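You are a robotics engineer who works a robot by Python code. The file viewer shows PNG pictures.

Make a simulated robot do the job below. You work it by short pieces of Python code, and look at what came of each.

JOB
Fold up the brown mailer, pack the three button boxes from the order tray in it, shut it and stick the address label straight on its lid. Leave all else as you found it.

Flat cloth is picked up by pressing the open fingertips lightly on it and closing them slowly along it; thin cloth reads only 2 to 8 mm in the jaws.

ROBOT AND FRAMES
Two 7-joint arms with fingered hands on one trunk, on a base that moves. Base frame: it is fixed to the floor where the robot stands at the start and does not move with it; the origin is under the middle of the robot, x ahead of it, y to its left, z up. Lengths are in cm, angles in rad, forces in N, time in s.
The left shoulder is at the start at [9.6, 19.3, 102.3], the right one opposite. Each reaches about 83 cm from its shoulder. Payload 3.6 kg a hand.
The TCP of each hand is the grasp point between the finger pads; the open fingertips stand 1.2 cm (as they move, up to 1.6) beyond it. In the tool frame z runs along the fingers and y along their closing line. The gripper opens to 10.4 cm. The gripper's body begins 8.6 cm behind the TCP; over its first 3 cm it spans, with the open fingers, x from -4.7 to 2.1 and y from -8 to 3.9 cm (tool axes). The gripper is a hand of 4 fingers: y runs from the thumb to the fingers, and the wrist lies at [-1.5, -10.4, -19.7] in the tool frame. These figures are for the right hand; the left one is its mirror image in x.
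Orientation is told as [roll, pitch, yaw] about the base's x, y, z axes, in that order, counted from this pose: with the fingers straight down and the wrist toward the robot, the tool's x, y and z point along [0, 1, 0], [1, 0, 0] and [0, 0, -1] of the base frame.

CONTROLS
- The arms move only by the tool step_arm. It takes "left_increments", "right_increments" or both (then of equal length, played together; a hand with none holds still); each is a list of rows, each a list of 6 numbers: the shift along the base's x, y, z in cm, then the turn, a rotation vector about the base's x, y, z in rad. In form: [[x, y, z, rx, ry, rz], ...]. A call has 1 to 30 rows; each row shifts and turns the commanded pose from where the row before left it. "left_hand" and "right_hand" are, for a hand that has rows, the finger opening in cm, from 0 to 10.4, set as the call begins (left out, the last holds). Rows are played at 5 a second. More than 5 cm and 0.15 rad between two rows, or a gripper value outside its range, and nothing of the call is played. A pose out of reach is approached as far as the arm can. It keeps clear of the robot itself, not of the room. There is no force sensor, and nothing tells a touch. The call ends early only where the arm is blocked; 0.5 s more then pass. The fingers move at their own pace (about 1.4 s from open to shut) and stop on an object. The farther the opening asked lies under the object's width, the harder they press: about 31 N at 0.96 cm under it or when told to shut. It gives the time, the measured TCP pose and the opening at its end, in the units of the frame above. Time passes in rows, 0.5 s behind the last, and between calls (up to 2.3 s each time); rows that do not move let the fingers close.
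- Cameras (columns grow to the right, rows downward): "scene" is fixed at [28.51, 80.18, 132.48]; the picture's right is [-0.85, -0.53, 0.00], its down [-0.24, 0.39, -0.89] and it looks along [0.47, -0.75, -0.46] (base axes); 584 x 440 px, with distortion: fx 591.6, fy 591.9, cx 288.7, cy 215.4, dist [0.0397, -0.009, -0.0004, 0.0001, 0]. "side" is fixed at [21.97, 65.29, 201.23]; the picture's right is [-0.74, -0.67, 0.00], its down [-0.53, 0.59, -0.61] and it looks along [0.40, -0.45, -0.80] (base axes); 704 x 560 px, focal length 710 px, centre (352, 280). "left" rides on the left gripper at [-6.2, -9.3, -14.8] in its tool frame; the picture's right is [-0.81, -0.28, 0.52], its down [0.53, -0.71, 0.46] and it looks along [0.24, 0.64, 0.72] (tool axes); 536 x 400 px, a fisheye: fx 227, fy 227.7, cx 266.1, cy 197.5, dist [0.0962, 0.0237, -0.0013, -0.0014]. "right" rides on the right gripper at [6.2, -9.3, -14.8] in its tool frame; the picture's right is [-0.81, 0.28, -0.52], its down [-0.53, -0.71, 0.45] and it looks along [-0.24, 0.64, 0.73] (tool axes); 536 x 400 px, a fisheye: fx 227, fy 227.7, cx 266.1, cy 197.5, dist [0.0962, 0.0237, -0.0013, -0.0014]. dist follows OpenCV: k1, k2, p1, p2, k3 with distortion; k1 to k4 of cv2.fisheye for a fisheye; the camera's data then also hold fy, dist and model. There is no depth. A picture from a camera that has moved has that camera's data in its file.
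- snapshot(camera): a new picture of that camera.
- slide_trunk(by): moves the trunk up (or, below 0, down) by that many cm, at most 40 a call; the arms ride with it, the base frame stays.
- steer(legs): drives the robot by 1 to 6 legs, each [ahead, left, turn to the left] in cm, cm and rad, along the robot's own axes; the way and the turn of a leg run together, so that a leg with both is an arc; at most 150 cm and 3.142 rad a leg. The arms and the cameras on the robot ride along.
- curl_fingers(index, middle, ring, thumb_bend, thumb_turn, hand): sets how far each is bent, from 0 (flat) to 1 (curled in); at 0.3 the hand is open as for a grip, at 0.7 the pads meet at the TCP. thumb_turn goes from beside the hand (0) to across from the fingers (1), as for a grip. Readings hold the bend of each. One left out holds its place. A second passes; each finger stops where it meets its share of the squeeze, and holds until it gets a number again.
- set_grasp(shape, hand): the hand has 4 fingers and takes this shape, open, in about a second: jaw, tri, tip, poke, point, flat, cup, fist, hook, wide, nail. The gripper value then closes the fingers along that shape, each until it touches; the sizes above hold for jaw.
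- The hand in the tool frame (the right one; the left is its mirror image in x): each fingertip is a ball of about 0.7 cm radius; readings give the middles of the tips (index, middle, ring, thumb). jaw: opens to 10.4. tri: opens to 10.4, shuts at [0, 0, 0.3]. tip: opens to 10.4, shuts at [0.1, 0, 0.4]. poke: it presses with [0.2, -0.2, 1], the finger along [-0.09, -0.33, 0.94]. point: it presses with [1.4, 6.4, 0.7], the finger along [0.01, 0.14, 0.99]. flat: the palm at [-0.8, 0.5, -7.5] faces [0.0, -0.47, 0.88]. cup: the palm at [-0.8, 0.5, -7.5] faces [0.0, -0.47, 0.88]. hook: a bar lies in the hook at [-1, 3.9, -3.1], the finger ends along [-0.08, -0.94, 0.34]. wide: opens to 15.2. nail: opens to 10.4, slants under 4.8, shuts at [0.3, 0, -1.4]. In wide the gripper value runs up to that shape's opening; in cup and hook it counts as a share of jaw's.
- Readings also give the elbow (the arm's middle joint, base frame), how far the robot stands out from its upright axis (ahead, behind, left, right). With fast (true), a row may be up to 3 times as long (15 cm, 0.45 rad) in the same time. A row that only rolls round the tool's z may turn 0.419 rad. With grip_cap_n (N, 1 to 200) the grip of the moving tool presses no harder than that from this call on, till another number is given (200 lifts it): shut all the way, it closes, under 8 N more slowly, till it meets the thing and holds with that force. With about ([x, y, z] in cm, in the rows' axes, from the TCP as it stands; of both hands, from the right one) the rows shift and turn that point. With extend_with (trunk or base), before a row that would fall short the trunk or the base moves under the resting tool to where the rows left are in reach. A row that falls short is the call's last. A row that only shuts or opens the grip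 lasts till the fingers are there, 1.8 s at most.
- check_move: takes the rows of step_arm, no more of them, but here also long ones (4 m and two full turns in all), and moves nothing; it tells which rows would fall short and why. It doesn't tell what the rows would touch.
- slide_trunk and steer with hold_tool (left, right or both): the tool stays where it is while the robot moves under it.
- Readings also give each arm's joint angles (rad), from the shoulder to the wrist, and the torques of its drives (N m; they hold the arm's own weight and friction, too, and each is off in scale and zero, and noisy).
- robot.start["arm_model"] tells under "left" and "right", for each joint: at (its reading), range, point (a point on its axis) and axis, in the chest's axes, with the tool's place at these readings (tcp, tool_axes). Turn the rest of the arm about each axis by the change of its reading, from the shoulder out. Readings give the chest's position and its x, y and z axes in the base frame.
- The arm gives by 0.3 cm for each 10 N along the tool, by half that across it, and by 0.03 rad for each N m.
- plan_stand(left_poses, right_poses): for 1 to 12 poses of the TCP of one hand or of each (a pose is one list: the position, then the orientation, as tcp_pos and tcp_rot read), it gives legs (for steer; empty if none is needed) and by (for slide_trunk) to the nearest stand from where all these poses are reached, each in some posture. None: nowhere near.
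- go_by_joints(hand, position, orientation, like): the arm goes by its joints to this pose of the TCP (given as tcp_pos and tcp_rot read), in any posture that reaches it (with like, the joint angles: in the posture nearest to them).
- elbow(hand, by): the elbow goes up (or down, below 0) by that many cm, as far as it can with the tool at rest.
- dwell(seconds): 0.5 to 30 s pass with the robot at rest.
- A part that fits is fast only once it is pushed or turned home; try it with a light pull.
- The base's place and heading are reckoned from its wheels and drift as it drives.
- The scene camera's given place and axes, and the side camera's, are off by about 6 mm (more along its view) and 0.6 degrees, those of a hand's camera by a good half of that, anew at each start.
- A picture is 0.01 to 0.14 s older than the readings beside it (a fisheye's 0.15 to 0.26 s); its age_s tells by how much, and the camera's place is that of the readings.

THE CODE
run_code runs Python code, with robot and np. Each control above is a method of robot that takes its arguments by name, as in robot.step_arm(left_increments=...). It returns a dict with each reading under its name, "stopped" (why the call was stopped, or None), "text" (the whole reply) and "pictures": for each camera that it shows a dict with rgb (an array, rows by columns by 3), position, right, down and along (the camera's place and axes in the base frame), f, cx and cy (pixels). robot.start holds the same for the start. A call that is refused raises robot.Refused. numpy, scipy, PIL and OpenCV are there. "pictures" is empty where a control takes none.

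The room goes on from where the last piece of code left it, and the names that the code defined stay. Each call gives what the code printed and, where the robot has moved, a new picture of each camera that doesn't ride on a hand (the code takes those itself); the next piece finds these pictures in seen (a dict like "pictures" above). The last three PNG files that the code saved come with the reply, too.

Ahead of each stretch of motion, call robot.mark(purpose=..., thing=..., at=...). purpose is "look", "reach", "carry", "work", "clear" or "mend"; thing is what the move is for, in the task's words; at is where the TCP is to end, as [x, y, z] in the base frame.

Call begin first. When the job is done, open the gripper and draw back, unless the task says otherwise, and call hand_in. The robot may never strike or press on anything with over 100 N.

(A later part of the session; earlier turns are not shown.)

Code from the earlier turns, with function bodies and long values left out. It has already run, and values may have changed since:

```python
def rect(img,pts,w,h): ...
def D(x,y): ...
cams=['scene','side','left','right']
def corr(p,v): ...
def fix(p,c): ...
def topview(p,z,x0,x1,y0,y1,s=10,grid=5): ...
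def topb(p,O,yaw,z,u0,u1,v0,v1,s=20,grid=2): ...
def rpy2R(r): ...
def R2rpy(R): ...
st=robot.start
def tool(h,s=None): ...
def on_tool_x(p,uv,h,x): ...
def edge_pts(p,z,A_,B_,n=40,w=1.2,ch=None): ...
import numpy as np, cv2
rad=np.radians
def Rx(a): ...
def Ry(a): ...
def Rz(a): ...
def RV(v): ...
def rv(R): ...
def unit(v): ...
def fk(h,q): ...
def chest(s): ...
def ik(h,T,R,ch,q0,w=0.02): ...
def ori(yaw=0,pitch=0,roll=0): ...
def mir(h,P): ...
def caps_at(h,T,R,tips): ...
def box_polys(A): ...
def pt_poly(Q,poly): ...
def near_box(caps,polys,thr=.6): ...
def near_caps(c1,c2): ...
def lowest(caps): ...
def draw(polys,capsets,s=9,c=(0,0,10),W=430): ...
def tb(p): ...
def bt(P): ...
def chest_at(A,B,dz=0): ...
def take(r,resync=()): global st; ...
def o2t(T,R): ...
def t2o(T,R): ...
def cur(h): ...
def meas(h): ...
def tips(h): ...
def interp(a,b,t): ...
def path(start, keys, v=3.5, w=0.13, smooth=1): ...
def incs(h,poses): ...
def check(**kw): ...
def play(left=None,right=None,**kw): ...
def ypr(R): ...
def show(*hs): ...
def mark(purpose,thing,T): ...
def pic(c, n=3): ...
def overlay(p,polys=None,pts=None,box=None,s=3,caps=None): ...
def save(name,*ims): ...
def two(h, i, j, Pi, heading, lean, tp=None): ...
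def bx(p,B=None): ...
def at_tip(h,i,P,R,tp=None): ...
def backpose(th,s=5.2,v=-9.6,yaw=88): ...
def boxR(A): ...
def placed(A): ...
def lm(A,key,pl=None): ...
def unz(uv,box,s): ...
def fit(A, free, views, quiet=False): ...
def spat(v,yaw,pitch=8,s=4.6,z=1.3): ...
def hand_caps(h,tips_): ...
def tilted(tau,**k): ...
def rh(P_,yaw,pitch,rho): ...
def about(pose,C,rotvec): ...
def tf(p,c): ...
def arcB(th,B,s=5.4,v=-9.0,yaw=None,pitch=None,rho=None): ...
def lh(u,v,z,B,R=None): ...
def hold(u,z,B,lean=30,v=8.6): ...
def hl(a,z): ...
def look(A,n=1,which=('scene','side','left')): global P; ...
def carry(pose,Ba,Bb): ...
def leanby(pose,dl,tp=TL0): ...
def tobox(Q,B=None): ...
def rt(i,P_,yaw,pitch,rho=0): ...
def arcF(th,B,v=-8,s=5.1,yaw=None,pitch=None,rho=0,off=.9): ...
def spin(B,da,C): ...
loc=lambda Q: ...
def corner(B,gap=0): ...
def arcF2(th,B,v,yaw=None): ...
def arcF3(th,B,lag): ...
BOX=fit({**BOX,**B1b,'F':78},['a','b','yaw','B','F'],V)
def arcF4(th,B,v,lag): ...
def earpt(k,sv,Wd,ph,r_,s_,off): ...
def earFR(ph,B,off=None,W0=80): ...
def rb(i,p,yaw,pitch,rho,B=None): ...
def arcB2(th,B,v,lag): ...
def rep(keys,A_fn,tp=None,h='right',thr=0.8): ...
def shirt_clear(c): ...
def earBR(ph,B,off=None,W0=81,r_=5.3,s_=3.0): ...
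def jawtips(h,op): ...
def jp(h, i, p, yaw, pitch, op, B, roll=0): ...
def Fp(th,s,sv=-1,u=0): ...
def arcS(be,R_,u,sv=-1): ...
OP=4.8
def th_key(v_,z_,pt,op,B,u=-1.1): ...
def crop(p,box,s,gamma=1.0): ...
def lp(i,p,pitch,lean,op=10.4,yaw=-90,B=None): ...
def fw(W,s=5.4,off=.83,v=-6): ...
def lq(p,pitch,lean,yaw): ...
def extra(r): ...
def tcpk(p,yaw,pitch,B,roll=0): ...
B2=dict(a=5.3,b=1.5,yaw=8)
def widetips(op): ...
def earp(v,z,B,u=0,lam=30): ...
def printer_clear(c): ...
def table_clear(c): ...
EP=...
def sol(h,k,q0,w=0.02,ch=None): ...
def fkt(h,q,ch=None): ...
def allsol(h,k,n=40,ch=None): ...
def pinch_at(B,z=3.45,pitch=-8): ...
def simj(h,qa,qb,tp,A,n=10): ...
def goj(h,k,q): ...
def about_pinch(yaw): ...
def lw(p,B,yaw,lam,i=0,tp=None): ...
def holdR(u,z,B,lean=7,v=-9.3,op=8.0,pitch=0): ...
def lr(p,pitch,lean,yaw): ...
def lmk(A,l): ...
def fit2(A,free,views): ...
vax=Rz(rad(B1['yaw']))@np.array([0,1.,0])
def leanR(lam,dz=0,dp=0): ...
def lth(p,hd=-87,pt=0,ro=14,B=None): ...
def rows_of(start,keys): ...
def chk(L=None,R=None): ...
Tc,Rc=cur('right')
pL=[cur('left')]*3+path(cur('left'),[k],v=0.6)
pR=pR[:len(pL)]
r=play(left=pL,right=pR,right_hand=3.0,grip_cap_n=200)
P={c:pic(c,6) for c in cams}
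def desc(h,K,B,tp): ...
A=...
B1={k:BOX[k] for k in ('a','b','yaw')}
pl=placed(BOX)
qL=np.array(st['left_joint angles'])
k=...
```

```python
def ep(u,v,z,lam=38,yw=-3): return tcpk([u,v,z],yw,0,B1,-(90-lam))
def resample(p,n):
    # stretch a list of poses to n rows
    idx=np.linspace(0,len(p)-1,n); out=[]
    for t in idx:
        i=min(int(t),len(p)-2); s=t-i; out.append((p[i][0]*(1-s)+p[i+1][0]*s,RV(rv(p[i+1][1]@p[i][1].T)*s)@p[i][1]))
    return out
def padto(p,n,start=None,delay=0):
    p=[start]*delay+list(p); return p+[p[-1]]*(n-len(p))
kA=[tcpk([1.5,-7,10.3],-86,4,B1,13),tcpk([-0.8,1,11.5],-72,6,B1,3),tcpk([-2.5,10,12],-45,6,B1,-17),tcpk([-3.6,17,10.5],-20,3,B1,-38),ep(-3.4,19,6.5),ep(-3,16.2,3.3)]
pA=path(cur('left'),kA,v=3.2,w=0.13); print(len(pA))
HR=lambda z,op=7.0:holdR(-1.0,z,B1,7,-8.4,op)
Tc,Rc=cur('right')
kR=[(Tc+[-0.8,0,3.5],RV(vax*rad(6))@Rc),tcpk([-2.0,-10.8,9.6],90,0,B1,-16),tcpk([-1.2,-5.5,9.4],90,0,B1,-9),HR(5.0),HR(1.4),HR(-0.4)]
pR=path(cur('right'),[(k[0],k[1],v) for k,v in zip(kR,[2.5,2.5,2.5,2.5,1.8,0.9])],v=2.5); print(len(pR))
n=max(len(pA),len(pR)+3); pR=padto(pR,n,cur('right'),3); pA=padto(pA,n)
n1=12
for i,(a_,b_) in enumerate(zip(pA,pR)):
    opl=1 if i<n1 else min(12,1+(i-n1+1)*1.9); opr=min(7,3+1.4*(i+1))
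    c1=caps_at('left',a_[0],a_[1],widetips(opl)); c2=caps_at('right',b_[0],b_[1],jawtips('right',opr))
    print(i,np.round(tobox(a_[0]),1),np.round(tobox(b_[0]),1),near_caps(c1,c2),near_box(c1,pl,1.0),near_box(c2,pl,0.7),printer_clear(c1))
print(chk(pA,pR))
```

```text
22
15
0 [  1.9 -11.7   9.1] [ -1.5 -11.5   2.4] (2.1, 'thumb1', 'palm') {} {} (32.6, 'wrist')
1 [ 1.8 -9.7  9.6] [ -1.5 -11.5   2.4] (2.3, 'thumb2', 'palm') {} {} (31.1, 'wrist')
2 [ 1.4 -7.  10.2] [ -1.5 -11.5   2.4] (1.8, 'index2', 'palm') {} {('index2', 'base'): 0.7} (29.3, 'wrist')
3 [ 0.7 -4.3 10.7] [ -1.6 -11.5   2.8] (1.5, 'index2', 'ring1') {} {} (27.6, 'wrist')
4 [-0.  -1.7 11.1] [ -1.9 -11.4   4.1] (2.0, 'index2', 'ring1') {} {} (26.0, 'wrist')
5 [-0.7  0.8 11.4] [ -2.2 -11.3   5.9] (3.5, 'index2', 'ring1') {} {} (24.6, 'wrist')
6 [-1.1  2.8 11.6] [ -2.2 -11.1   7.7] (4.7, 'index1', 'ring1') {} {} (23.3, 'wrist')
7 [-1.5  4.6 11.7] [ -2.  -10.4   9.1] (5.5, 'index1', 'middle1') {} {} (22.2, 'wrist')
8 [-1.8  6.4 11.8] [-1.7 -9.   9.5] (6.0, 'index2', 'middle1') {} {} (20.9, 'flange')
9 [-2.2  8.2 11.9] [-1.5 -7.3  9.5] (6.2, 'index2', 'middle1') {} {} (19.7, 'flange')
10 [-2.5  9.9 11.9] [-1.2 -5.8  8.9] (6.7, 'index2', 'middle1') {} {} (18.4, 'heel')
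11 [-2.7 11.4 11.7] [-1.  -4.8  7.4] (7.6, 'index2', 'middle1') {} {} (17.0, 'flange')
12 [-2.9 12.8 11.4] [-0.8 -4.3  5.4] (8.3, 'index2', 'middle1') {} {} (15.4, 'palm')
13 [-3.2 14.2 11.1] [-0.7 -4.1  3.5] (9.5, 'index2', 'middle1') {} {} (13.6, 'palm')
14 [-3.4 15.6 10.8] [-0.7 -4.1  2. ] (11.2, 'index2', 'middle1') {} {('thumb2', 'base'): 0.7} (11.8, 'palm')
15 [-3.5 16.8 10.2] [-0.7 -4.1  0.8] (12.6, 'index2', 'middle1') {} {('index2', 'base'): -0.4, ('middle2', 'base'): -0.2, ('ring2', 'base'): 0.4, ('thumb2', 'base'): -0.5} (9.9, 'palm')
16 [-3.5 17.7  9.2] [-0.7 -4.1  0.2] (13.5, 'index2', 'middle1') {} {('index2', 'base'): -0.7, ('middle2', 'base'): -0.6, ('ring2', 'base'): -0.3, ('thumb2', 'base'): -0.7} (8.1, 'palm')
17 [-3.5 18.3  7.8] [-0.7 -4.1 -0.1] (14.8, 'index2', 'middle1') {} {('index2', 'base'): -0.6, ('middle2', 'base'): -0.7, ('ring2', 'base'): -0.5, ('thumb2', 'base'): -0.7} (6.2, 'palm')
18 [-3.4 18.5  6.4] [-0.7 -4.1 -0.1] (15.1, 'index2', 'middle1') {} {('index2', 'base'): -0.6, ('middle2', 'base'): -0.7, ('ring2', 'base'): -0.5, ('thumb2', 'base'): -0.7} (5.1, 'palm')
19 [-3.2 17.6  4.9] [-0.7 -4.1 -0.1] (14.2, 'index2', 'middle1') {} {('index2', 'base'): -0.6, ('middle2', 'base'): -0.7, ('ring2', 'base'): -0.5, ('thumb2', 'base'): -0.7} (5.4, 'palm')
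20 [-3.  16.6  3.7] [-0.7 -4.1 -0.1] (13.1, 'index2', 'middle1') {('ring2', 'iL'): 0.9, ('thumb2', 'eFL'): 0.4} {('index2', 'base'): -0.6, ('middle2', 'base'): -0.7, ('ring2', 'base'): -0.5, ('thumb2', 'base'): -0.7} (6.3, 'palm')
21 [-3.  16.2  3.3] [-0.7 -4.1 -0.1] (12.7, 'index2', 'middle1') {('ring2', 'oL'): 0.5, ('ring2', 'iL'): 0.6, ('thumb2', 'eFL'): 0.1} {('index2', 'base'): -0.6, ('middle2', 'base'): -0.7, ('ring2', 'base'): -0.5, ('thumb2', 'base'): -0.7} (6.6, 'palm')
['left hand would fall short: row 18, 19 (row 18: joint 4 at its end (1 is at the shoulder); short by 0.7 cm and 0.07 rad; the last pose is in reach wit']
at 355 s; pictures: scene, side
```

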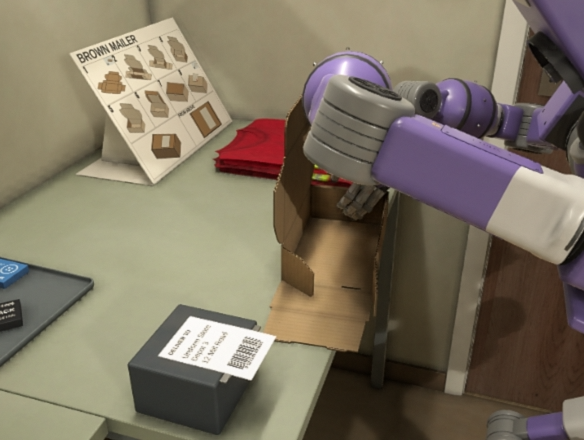

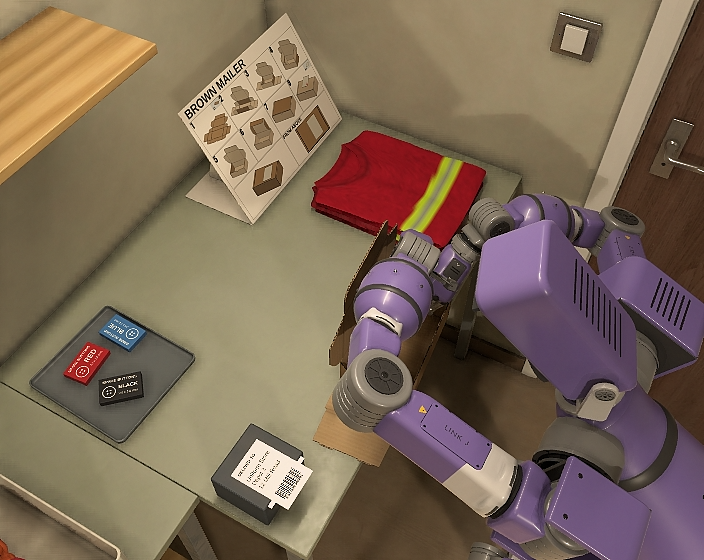

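```python
def ept(p,op,lam,yw): return at_tip('left',3,bx(p,B1),ori(yw+B1['yaw'],0,-(90-lam)),widetips(op))
kA=[tcpk([1.5,-7,10.3],-86,4,B1,13),tcpk([-0.8,1,11.5],-72,6,B1,3),tcpk([-2.0,10,12],-47,6,B1,-18),tcpk([-2.4,16.5,10.3],-24,3,B1,-42),ept([-10.0,19.2,6.3],14,31,-9),ept([-10.0,16.6,3.6],14,31,-6)]
pA=path(cur('left'),kA,v=3.2,w=0.13); n=len(pA); pR=padto(pR[:18],n)
n1=12
for i,(a_,b_) in enumerate(zip(pA,pR)):
    if i<11: continue
    opl=1 if i<n1 else min(14,1+(i-n1+1)*1.9)
    c1=caps_at('left',a_[0],a_[1],widetips(opl))
    print(i,np.round(tobox(a_[0]),1),near_box(c1,pl,1.2),printer_clear(c1),np.round([tobox(a_[0]+a_[1]@t) for t in widetips(opl)],1).tolist())
kB=[ep(-1.2,15.4,3.5,34,-4),ep(0,14.2,3.4,36,-2),ep(0,11.6,3.3,38,-2)]; kC=[ep(0,6.6,3.3,38,-2)]
print(chk(pA+kB+kC,padto(pR,n+4)))
for k,op,ph in [(kB[0],8,25),(kB[1],3,62),(kB[2],3,94),(kC[0],5.6,149)]:
    A=dict(BOX); A.update(eFL=ph,eBL=max(ph,58)); c1=caps_at('left',k[0],k[1],widetips(op))
    print(ph,near_box(c1,placed(A),0.8),np.round([tobox(k[0]+k[1]@t) for t in widetips(op)],1).tolist())
```

```text
11 [-2.1 11.3 11.7] {} (16.3, 'heel') [[-1.6, 9.9, 11.7], [-0.6, 10.9, 10.7], [0.6, 12.3, 10.6], [-3.1, 12.0, 11.3]]
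12 [-2.2 12.6 11.3] {} (14.6, 'flange') [[-0.9, 10.7, 11.5], [0.1, 11.7, 10.4], [1.2, 13.1, 10.2], [-4.0, 13.8, 10.8]]
13 [-2.2 13.9 11. ] {} (12.9, 'palm') [[-0.0, 11.6, 11.2], [0.8, 12.6, 10.1], [1.8, 14.0, 9.7], [-4.9, 15.5, 10.4]]
14 [-2.3 15.2 10.6] {} (11.1, 'palm') [[0.9, 12.6, 11.0], [1.6, 13.6, 9.8], [2.4, 15.1, 9.2], [-6.0, 17.0, 10.1]]
15 [-2.4 16.2 10.1] {} (9.3, 'palm') [[1.9, 13.5, 10.5], [2.4, 14.5, 9.2], [3.2, 16.0, 8.5], [-7.0, 18.1, 9.6]]
16 [-2.4 16.7  9.2] {} (7.7, 'palm') [[3.0, 14.0, 9.7], [3.4, 14.9, 8.2], [4.0, 16.4, 7.4], [-8.1, 18.6, 8.8]]
17 [-2.4 16.8  8.1] {} (6.4, 'palm') [[4.2, 14.8, 9.0], [4.5, 15.6, 7.5], [4.9, 17.0, 6.5], [-9.0, 19.1, 8.1]]
18 [-2.5 17.   6.9] {} (5.4, 'palm') [[5.2, 15.7, 8.1], [5.4, 16.4, 6.5], [5.7, 17.8, 5.5], [-9.9, 19.5, 7.3]]
19 [-2.5 16.9  5.8] {} (5.1, 'heel') [[5.2, 16.0, 6.8], [5.4, 16.6, 5.2], [5.6, 18.0, 4.0], [-10.0, 18.9, 6.2]]
20 [-2.4 16.1  4.5] {('thumb2', 'eFL'): 0.9} (5.5, 'heel') [[5.3, 15.5, 5.4], [5.4, 16.1, 3.8], [5.6, 17.5, 2.7], [-10.0, 17.9, 4.9]]
21 [-2.4 15.3  3.4] {('ring2', 'oL'): 0.8, ('thumb2', 'eFL'): 0.2} (6.3, 'heel') [[5.4, 14.8, 4.4], [5.4, 15.4, 2.8], [5.6, 16.8, 1.6], [-10.0, 16.9, 3.9]]
22 [-2.4 15.   3.1] {('ring2', 'oL'): 0.4, ('ring2', 'iL'): 1.2, ('thumb2', 'eFL'): -0.1} (6.5, 'heel') [[5.4, 14.6, 4.1], [5.4, 15.2, 2.5], [5.6, 16.6, 1.3], [-10.0, 16.6, 3.6]]
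['every row is in reach']
25 {('index2', 'eBL'): 0.4, ('ring2', 'oL'): 0.3, ('thumb2', 'eFL'): 0.0} [[3.5, 14.4, 3.8], [3.5, 15.1, 2.2], [3.6, 16.6, 1.2], [-6.0, 15.5, 3.4]]
62 {('index2', 'eBL'): -0.7, ('middle2', 'eBL'): -0.1, ('ring2', 'oL'): 0.2, ('thumb2', 'eFL'): -0.4} [[2.2, 13.4, 3.6], [2.3, 14.2, 2.1], [2.3, 15.7, 1.1], [-2.3, 14.0, 3.2]]
94 {('index2', 'eBL'): -0.5, ('middle2', 'eBL'): 0.3, ('ring2', 'oL'): 0.2, ('thumb2', 'eFL'): 0.0} [[2.2, 10.8, 3.5], [2.3, 11.6, 2.0], [2.3, 13.2, 1.0], [-2.3, 11.4, 3.1]]
149 {('index1', 'eBL'): 0.1, ('index2', 'eBL'): -0.4, ('middle1', 'B'): 0.7, ('middle1', 'eBL'): -0.2, ('middle2', 'B'): 0.7, ('middle2', 'eBL'): -0.2, ('ring2', 'base'): 0.2, ('thumb2', 'eFL'): -0.0} [[3.5, 5.8, 3.5], [3.6, 6.6, 2.0], [3.6, 8.1, 1.0], [-3.6, 6.5, 3.1]]
at 355 s; pictures: scene, side
```

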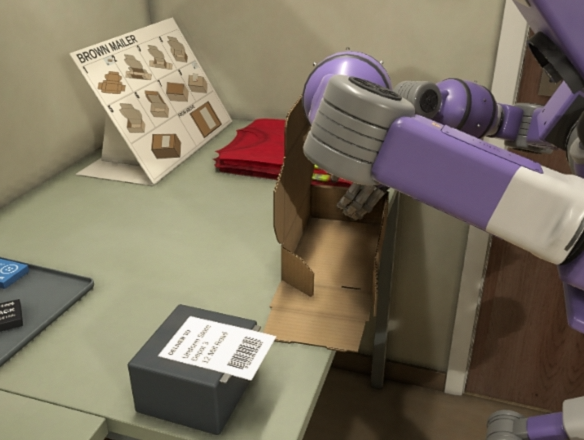

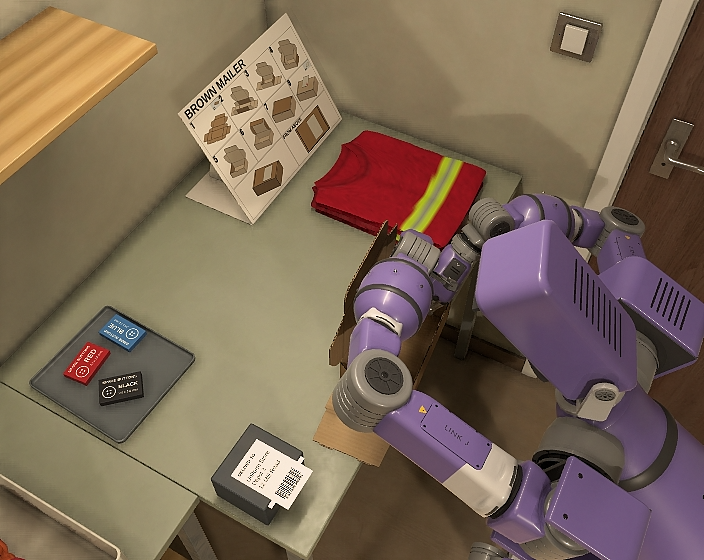

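```python
kA=[tcpk([1.5,-7,10.3],-86,4,B1,13),tcpk([-0.8,1,11.5],-72,6,B1,3),tcpk([-2.0,10,12],-47,6,B1,-18),tcpk([-2.6,16.5,10.3],-25,3,B1,-42),ept([-10.5,19.2,6.3],14,30,-10),ept([-10.5,16.8,3.65],14,30,-7)]
pA=path(cur('left'),kA,v=3.2,w=0.13); n=len(pA); pR=padto(pR[:18],n)
kB=[ep(-1.4,15.5,3.55,31,-4),ep(0,14.4,3.5,32,-1),ep(0,11.7,3.5,33,3)]; kC=[ep(-0.05,7.0,3.5,33,6)]
c_=chk(pA+kB+kC,padto(pR,n+4)); print(c_)
assert c_[0].startswith('every')
mark('reach','left ears of the mailer',pA[-1][0])
r=play(left=pA[:12],right=pR[:12],right_hand=7.0); print(extra(r))
r=play(left=pA[12:],right=pR[12:],left_hand=14.0); print(extra(r)); show()
print(np.round([tobox(x) for x in tips('left')],2)); print(np.round([tobox(x) for x in tips('right')],2))
look(BOX,3,('scene','side','left'))
```

```text
['every row is in reach']
(None, ['time_s: 357.9'])
(None, ['time_s: 361.2'])
left tcp [ 1.29 16.33  3.25] ypr [ -1.4  -0.1 -60.6] err [0.16 0.07 0.08] [-0.6  0.1 -0.4] open 14.02 wide [0.19, 0.2, 0.18, 0.0, 1.0]
   tips [[8.99, 16.67, 4.25], [9.02, 17.38, 2.64], [8.97, 18.37, 1.48], [-6.45, 17.4, 3.75]] tool [[-0.62, 7.68, -0.95], [1.13, 7.7, -0.78], [2.63, 7.63, -1.07], [0.01, -7.77, -1.01]]
   q [1.836, 1.325, -1.62, 2.431, 0.347, -0.332, 2.169] tq [8.14, 2.09, 5.26, 1.88, -0.22, 0.69, -0.07] elbow [-22.  59.  18.]
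right tcp [ 5.11 -2.54  1.34] ypr [92.2  0.6 -7.7] err [-0.2   0.01  1.39] [-0.8 -0.8  0.1] open 7.13 jaw [0.43, 0.43, 0.43, 0.42, 0.99]
   tips [[4.42, 1.64, 0.88], [6.18, 1.72, 1.14], [7.67, 1.87, 1.8], [5.37, -6.8, 0.94]] tool [[0.59, 4.2, 0.43], [-1.19, 4.21, 0.41], [-2.76, 4.31, -0.04], [-0.05, -4.27, 0.37]]
   q [1.449, 0.827, -0.621, 2.011, 1.576, -1.477, -0.73] tq [3.39, 3.06, -1.41, 0.38, -0.96, -0.61, -0.23] elbow [-15. -31.   8.]
[[  4.94  14.61   4.25]
 [  5.05  15.32   2.64]
 [  5.1   16.31   1.48]
 [-10.34  16.96   3.75]]
[[-1.18  0.15  0.88]
 [ 0.58  0.04  1.14]
 [ 2.07  0.03  1.8 ]
 [-1.12 -8.35  0.94]]
at 361 s; pictures: scene, side, a.png, b.png, c.png
```

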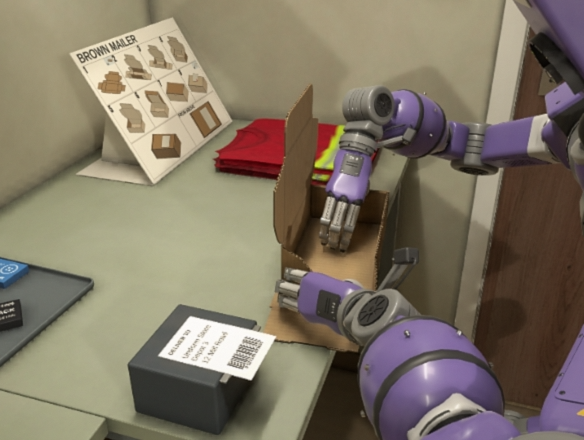

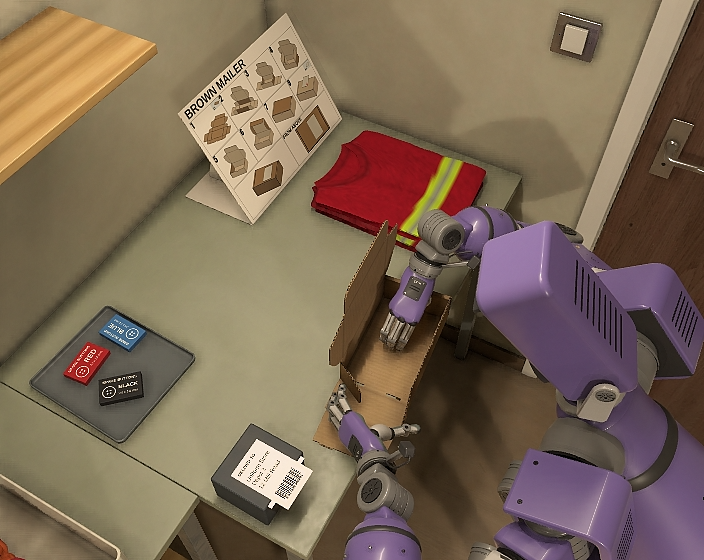

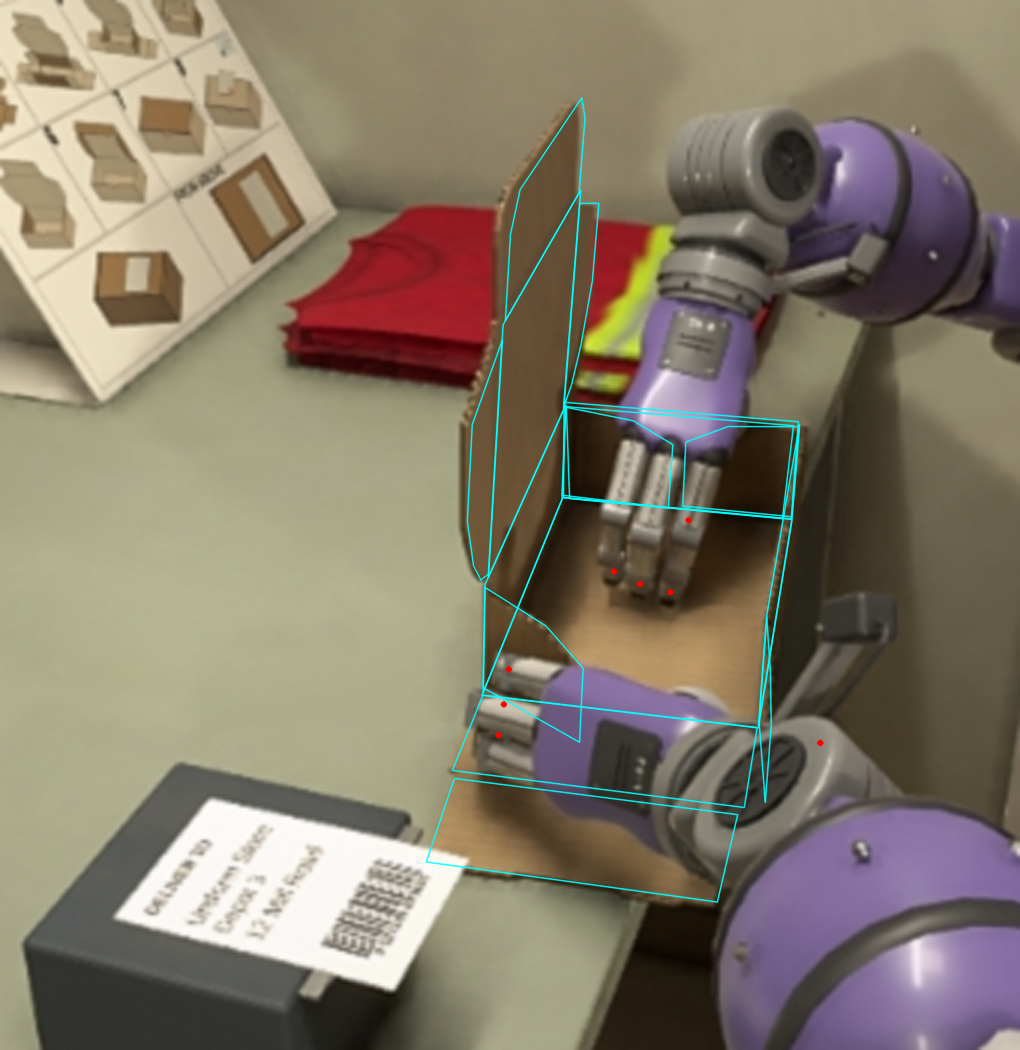

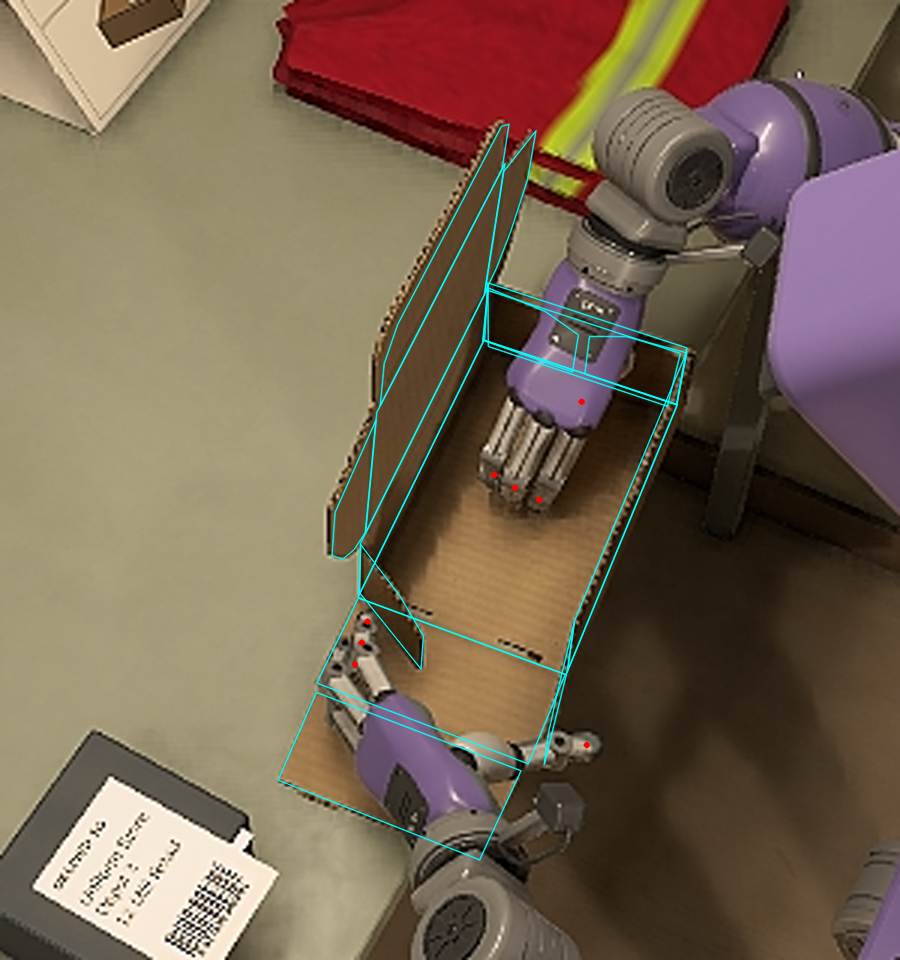

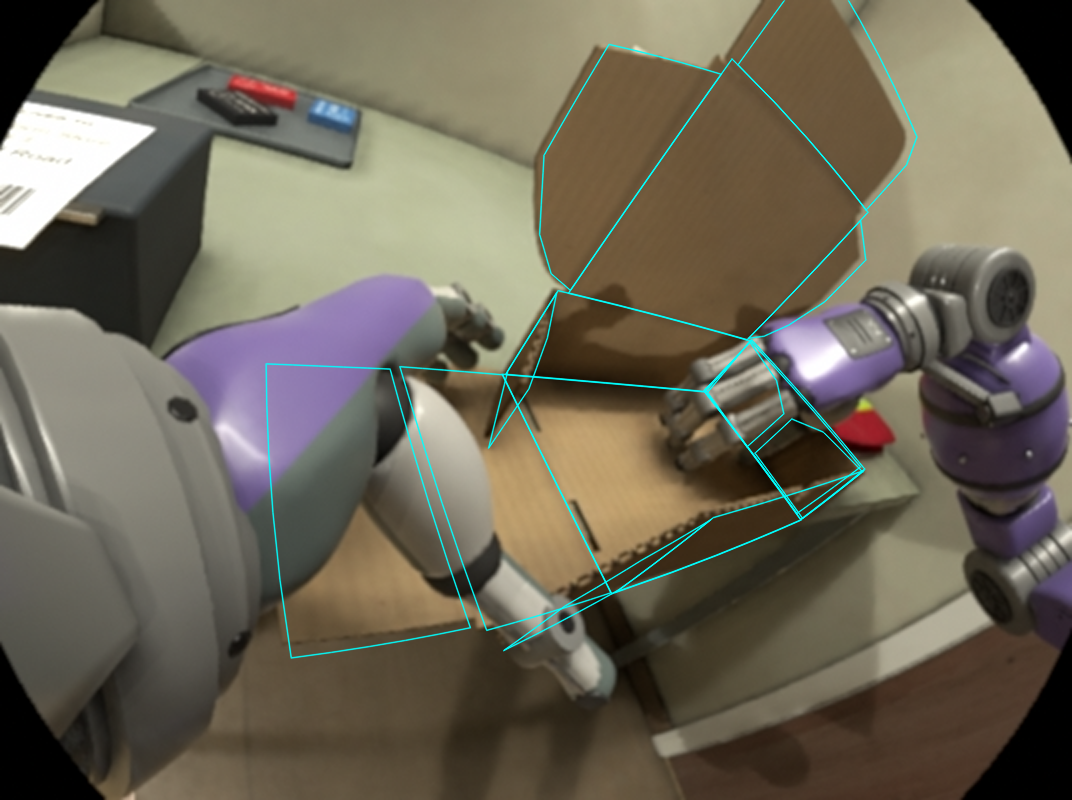

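```python
P={c:pic(c,5) for c in cams}
c1=caps_at('left',*meas('left'),np.array(st['left_fingertips']))
save('a.png',crop(P['side'],(320,375,430,455),9,.7))
save('b.png',crop(P['left'],(200,220,340,370),6,.7))
save('c.png',crop(P['right'],(180,40,420,260),4,.8))
```

```text
at 361 s; pictures: a.png, b.png, c.png
```

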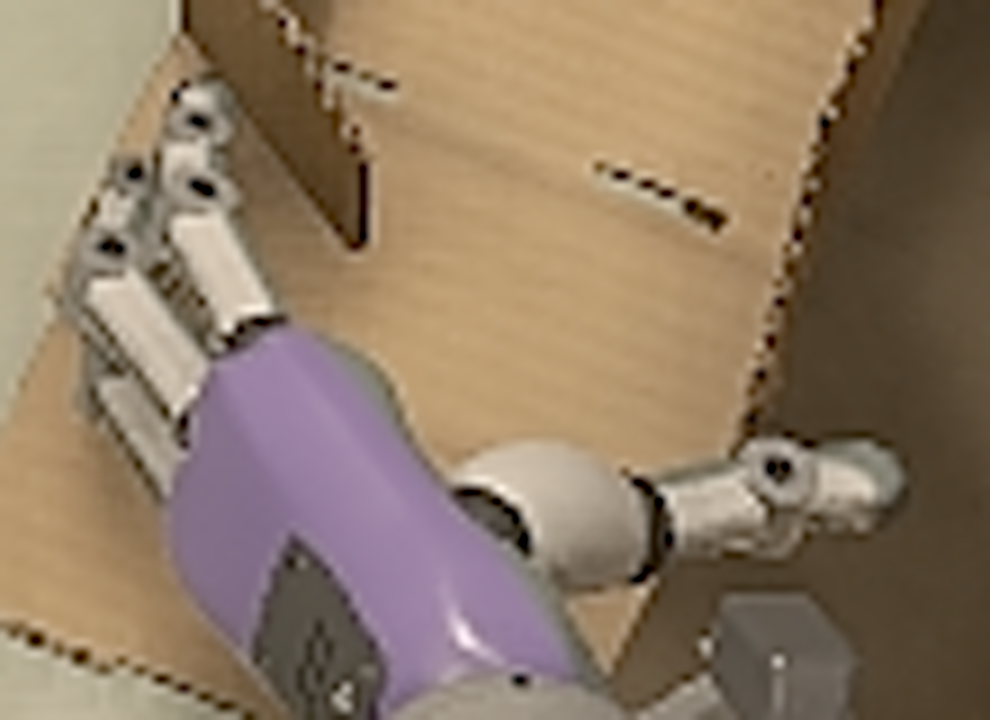

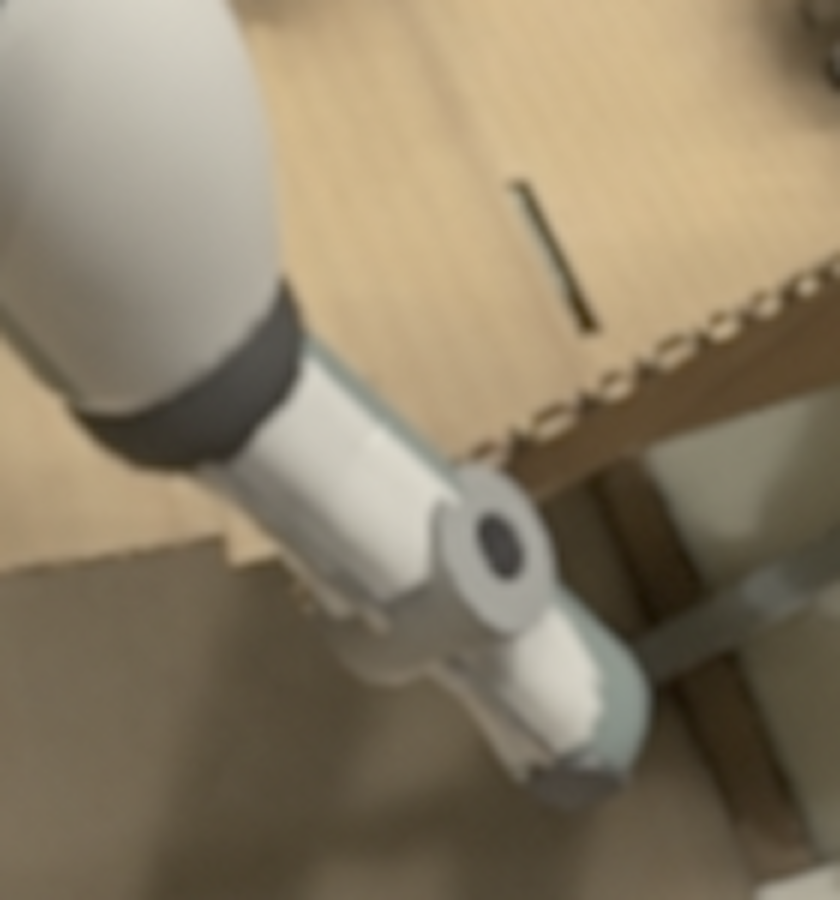

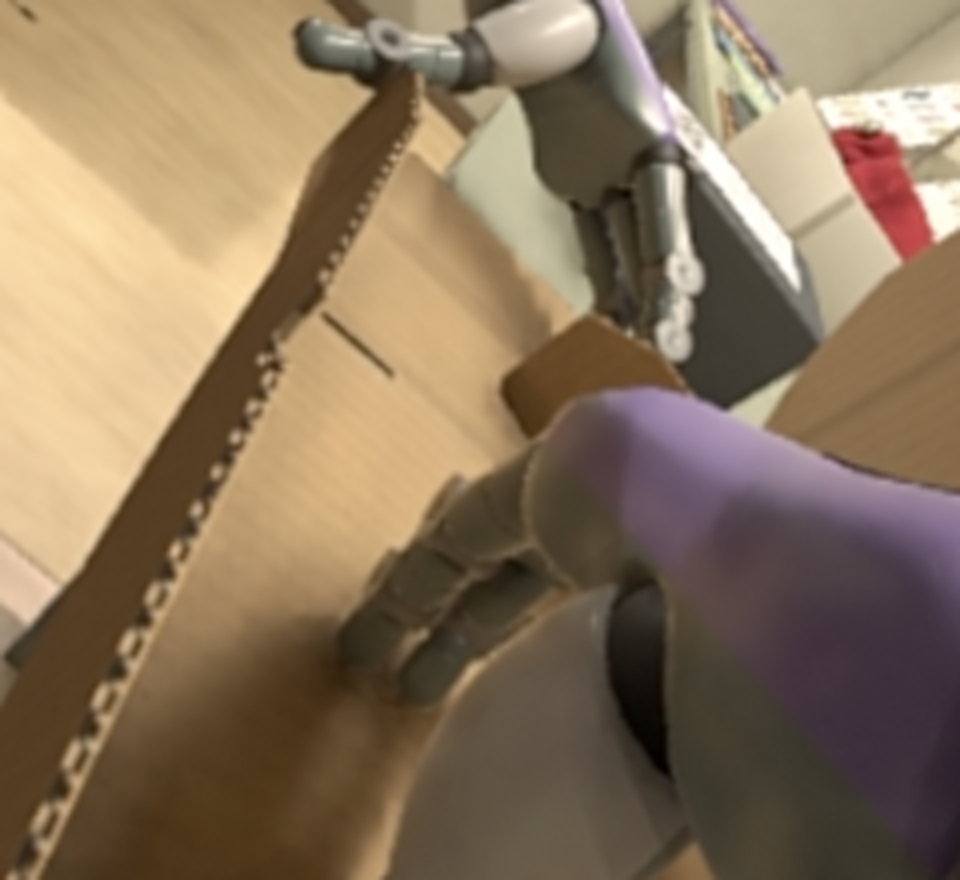

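```python
def ear_angle(sg,segs,ph0):
    # smallest fold angle (deg) >= ph0 at which ear (sg=-1 front,+1 back) clears capsules
    for ph in np.arange(ph0,170,0.5):
        f=np.array([-sg*np.sin(rad(ph)),np.cos(rad(ph)),0]); H=np.array([sg*7.15,10.95,0]); m=99
        for p,q,r_ in segs:
            for t in np.linspace(0,1,12):
                x=p+(q-p)*t; rr=np.clip((x-H)@f,0,6.7); top=np.interp(rr,[0,4.2,6.7],[6.5,6.1,4.8])
                c=H+f*rr; c[2]=np.clip(x[2],0.4,top); d=np.linalg.norm(x-c)-r_-0.07
                if d<m: m=d; best=(round(rr,1),round(t,2))
        if m>=0: return ph,best,round(m,2)
def sim_ear(rows,ops):
    ph=-7.7
    for k,op in zip(rows,ops):
        t=widetips(op)[3]; base=np.array([0,-1.5,-8.3])
        seg=[(tobox(k[0]+k[1]@base),tobox(k[0]+k[1]@t),0.72)]
        ph,b,m=ear_angle(-1,seg,ph); print(np.round(tobox(k[0]),1),round(op,1),'tip',np.round(seg[0][1],1),'ear',ph,b,m)
print(np.round(tobox(cur('left')[0]),2))
p1=path(cur('left'),[ep(-0.6,15.0,3.2,30,-5),ep(0.6,15.0,3.3,30,-3)],v=1.2)
p2=path(p1[-1],[ep(0.4,15.0,3.4,31,-2),ep(0,14.3,3.5,32,0)],v=0.2)[:0]
p2=[ep(u,v,3.45,31.5,y) for u,v,y in [(0.5,15.2,-2.5),(0.4,15.3,-2),(0.3,15.3,-1.5),(0.2,15.2,-1),(0.1,15.0,-0.5),(0,14.7,0),(0,14.2,0.5),(0,13.5,1),(0,12.7,2),(0,11.8,3)]]
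sim_ear([cur('left')]+p1+p2,[14]*(1+len(p1))+[max(3.2,14-1.5*(i+1)) for i in range(len(p2))])
```

```text
[-2.91 15.04  3.17]
[-2.9 15.   3.2] 14 tip [-10.5  16.8   3.6] ear -7.7 (np.float64(6.7), np.float64(0.73)) 0.12
[-1.8 15.   3.2] 14 tip [-9.4 16.6  3.7] ear 2.3 (np.float64(6.7), np.float64(0.73)) 0.04
[-0.7 15.   3.2] 14 tip [-8.4 16.5  3.7] ear 10.3 (np.float64(6.7), np.float64(0.73)) 0.01
[ 0.  15.   3.2] 14 tip [-7.7 16.4  3.7] ear 16.3 (np.float64(6.7), np.float64(0.73)) 0.04
[ 0.4 15.   3.3] 14 tip [-7.2 16.3  3.8] ear 19.3 (np.float64(6.7), np.float64(0.73)) 0.01
[ 0.6 15.   3.3] 14 tip [-7.1 16.2  3.8] ear 20.3 (np.float64(6.7), np.float64(0.73)) 0.01
[ 0.5 15.2  3.4] 12.5 tip [-6.5 15.9  3.7] ear 24.8 (np.float64(6.7), np.float64(0.73)) 0.05
[ 0.4 15.3  3.4] 11.0 tip [-5.8 15.5  3.4] ear 28.8 (np.float64(6.7), np.float64(0.73)) 0.0
[ 0.3 15.3  3.4] 9.5 tip [-5.2 15.3  3.3] ear 34.3 (np.float64(4.7), np.float64(1.0)) 0.03
[ 0.2 15.2  3.4] 8.0 tip [-4.6 15.1  3.3] ear 41.8 (np.float64(4.8), np.float64(1.0)) 0.02
[ 0.1 15.   3.4] 6.5 tip [-3.9 14.8  3.3] ear 49.3 (np.float64(5.0), np.float64(1.0)) 0.01
[ 0.  14.7  3.4] 5.0 tip [-3.2 14.4  3.3] ear 57.3 (np.float64(5.2), np.float64(1.0)) 0.04
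[-0.  14.2  3.4] 3.5 tip [-2.5 13.9  3.3] ear 65.8 (np.float64(5.5), np.float64(1.0)) 0.01
[-0.  13.5  3.4] 3.2 tip [-2.3 13.2  3.3] ear 73.8 (np.float64(5.2), np.float64(1.0)) 0.03
[ 0.  12.7  3.4] 3.2 tip [-2.3 12.4  3.3] ear 82.8 (np.float64(4.9), np.float64(1.0)) 0.0
[-0.  11.8  3.4] 3.2 tip [-2.3 11.4  3.3] ear 94.3 (np.float64(4.8), np.float64(1.0)) 0.04
at 361 s; pictures: none, as the robot has not moved
```

```python
p1=[ep(-2.2,15.05,3.2,30,-6.3),ep(-1.2,15.05,3.2,30,-5.5),ep(-0.2,15.0,3.25,30,-4.2),ep(0.5,15.0,3.3,30,-3)]
p2=[ep(u,v,3.45,31.5,y) for u,v,y in [(0.5,15.1,-2.5),(0.4,15.1,-2),(0.3,15.0,-1.5),(0.2,14.9,-1),(0.1,14.7,-0.5),(0,14.4,0),(0,14.0,0.5),(0,13.4,1),(0,12.6,2),(0,11.8,3)]]
mark('work','fold the left ears in',p2[-1][0])
r=play(left=p1); print(extra(r), np.round(meas('left')[0]-cur('left')[0],2), st['left_fingertips'][3])
r=play(left=p2,left_hand=3.2); print(extra(r)); show()
print(np.round([tobox(x) for x in tips('left')],2)); print(np.round([tobox(x) for x in tips('right')],2))
P={c:pic(c,3) for c in cams}
save('a.png',crop(P['side'],(310,320,450,455),7,.7))
save('b.png',crop(P['left'],(180,100,460,340),4,.7))
save('c.png',crop(P['right'],(180,40,420,260),4,.8))
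```

```text
(None, ['time_s: 362.5']) [0.3  0.07 0.09] [0.16, -7.77, -0.88]
(None, ['time_s: 365.0'])
left tcp [ 4.67 13.66  3.48] ypr [  8.4   0.1 -59.1] err [0.3  0.31 0.03] [-0.5 -0.2 -0.7] open 8.28 wide [0.57, 0.56, 0.59, 0.07, 1.0]
   tips [[7.15, 13.34, 3.67], [7.17, 14.34, 2.38], [6.68, 15.39, 1.19], [-1.93, 13.17, 3.39]] tool [[-0.51, 2.41, 0.49], [1.1, 2.57, 0.31], [2.7, 2.23, -0.03], [0.31, -6.6, -0.36]]
   q [1.826, 1.147, -1.569, 2.454, 0.194, -0.684, 2.396] tq [8.33, 0.67, 6.13, 2.76, -0.45, 0.64, 0.13] elbow [-18.  57.  16.]
right tcp [ 5.12 -2.55  1.35] ypr [92.1  0.7 -7.6] err [-0.18 -0.    1.4 ] [-0.6 -0.7 -0. ] open 7.09 jaw [0.43, 0.43, 0.43, 0.43, 0.99]
   tips [[4.44, 1.63, 0.9], [6.2, 1.7, 1.16], [7.69, 1.85, 1.81], [5.38, -6.81, 0.94]] tool [[0.59, 4.2, 0.43], [-1.19, 4.21, 0.41], [-2.76, 4.31, -0.04], [-0.05, -4.27, 0.37]]
   q [1.457, 0.836, -0.63, 2.007, 1.588, -1.466, -0.733] tq [4.27, 2.39, -2.11, 0.7, -0.74, -0.8, -0.05] elbow [-15. -31.   9.]
[[ 2.77 11.49  3.67]
 [ 2.89 12.48  2.38]
 [ 2.51 13.58  1.19]
 [-6.28 12.27  3.39]]
[[-1.16  0.13  0.9 ]
 [ 0.6   0.02  1.16]
 [ 2.1   0.01  1.81]
 [-1.11 -8.36  0.94]]
at 365 s; pictures: scene, side, a.png, b.png, c.png
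```

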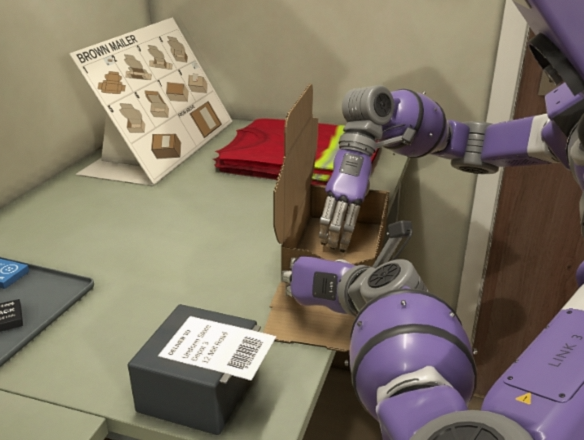

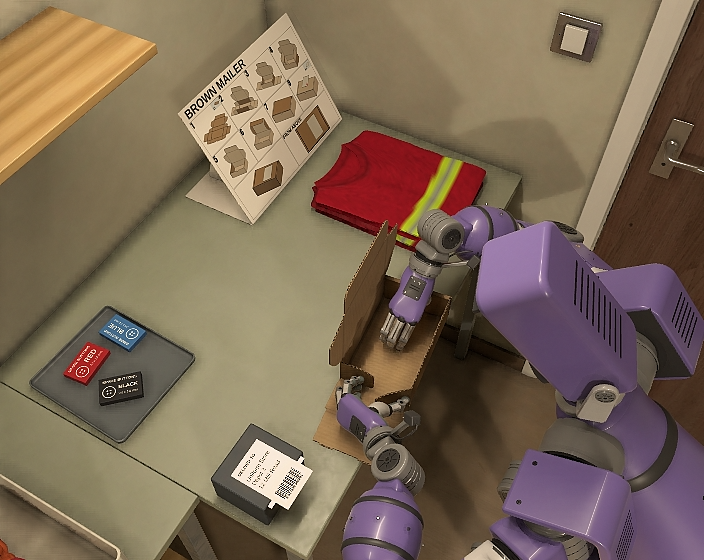

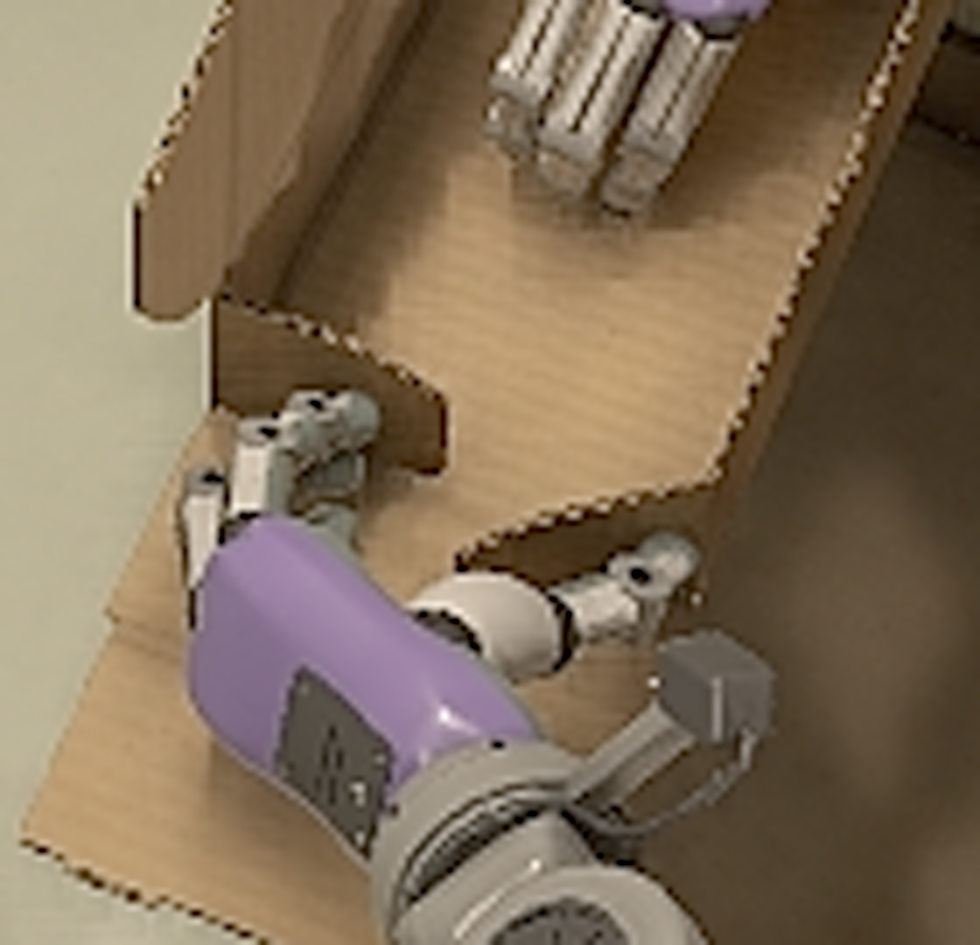

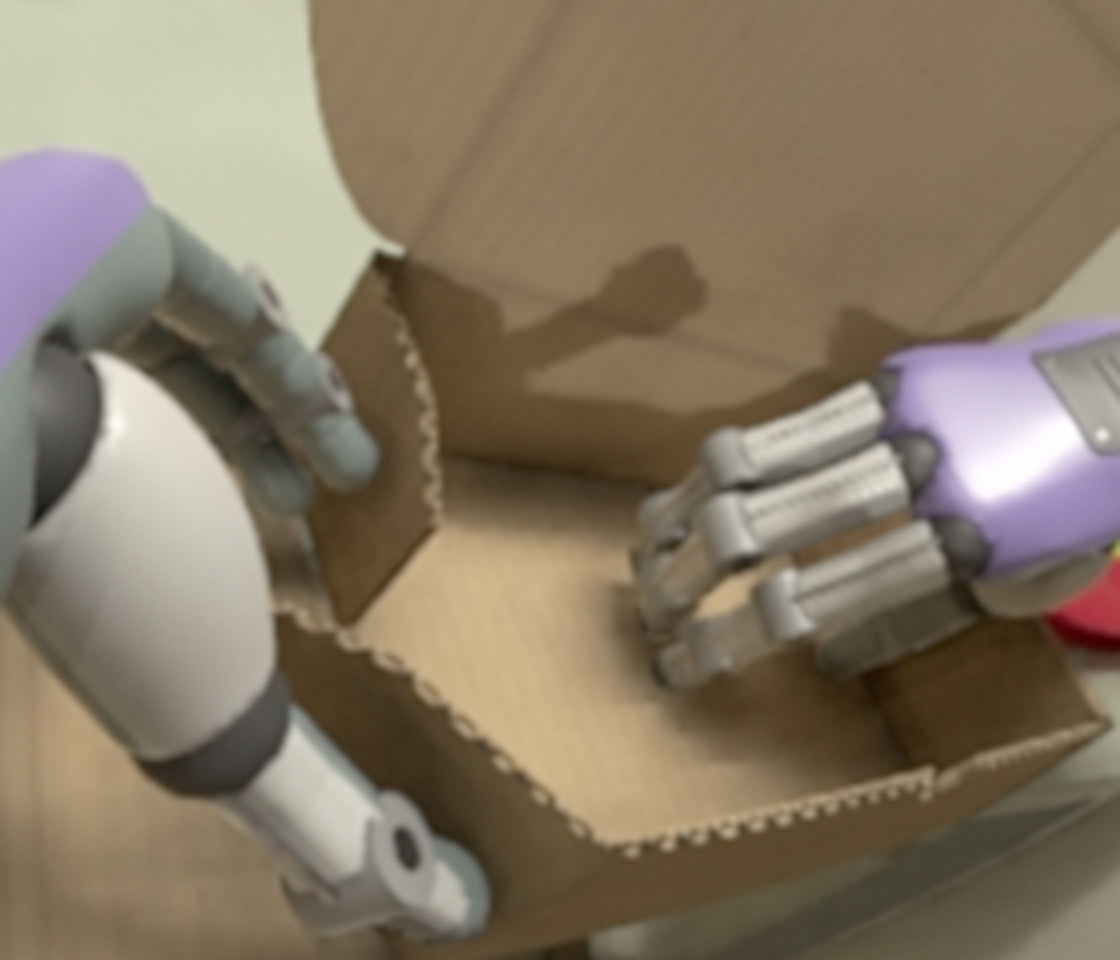

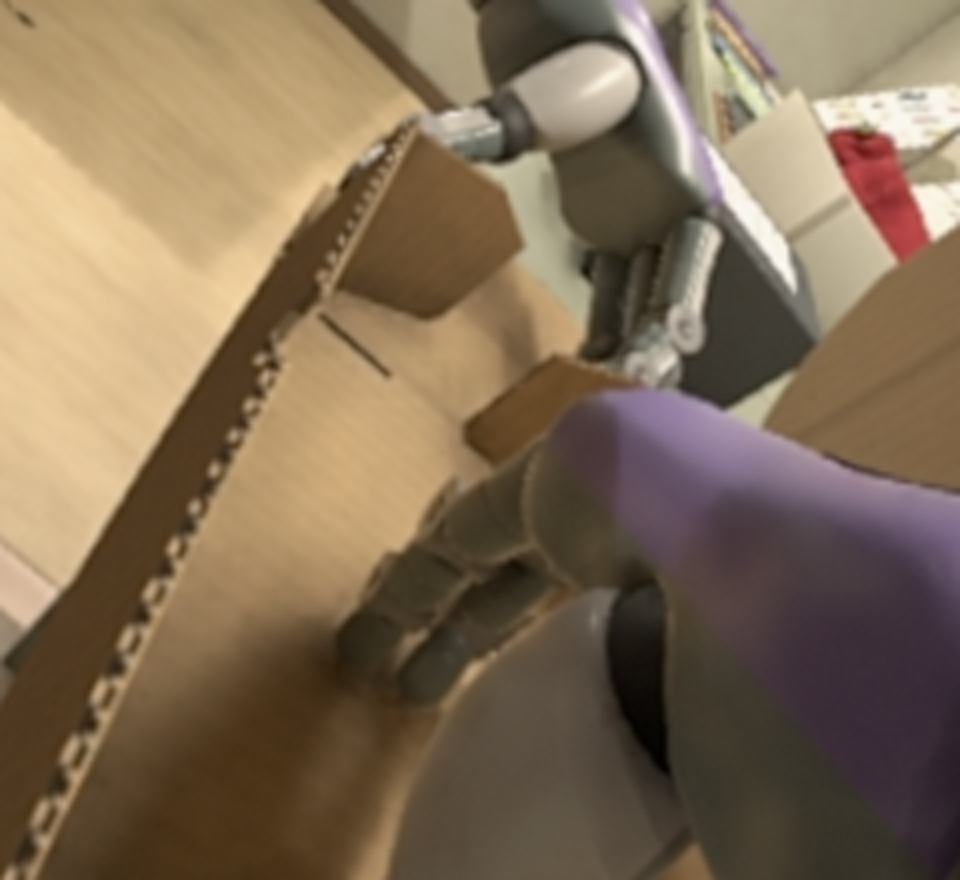

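```python
mark('work','fold the left ears in',cur('left')[0])
r=robot.curl_fingers(thumb_bend=0.56,hand='left'); take(r); print(extra(r)); show()
print(np.round([tobox(x) for x in tips('left')],2))
P={c:pic(c,3) for c in cams}
save('a.png',crop(P['side'],(310,320,450,455),7,.7))
save('b.png',crop(P['left'],(180,100,460,340),4,.7))
```

```text
(None, ['time_s: 366.4'])
left tcp [ 4.58 13.5   3.48] ypr [  8.8  -0.  -59. ] err [0.21 0.15 0.03] [-0.5 -0.1 -0.3] open 7.72 fingers [0.58, 0.56, 0.59, 0.16, 1.0]
   tips [[6.93, 13.31, 3.85], [7.08, 14.19, 2.38], [6.57, 15.24, 1.18], [-1.89, 14.47, 1.3]] tool [[-0.6, 2.29, 0.28], [1.1, 2.57, 0.31], [2.7, 2.23, -0.03], [2.87, -6.25, -0.54]]
   q [1.82, 1.14, -1.566, 2.456, 0.183, -0.7, 2.405] tq [8.27, 1.77, 6.02, 2.32, -0.55, 0.31, -0.03] elbow [-18.  56.  16.]
right tcp [ 5.1  -2.56  1.34] ypr [92.4  0.5 -7.7] err [-0.21 -0.01  1.39] [-0.8 -0.8  0.2] open 7.14 jaw [0.43, 0.43, 0.43, 0.42, 0.99]
   tips [[4.4, 1.62, 0.87], [6.16, 1.7, 1.13], [7.65, 1.86, 1.79], [5.38, -6.82, 0.94]] tool [[0.59, 4.2, 0.43], [-1.19, 4.21, 0.41], [-2.76, 4.31, -0.04], [-0.05, -4.27, 0.37]]
   q [1.461, 0.834, -0.634, 2.009, 1.587, -1.47, -0.73] tq [3.23, 2.97, -1.32, 0.37, -0.78, -0.57, -0.13] elbow [-15. -31.   9.]
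[[ 2.54 11.48  3.85]
 [ 2.78 12.35  2.38]
 [ 2.38 13.45  1.18]
 [-6.11 13.56  1.3 ]]
at 366 s; pictures: scene, side, a.png, b.png
```

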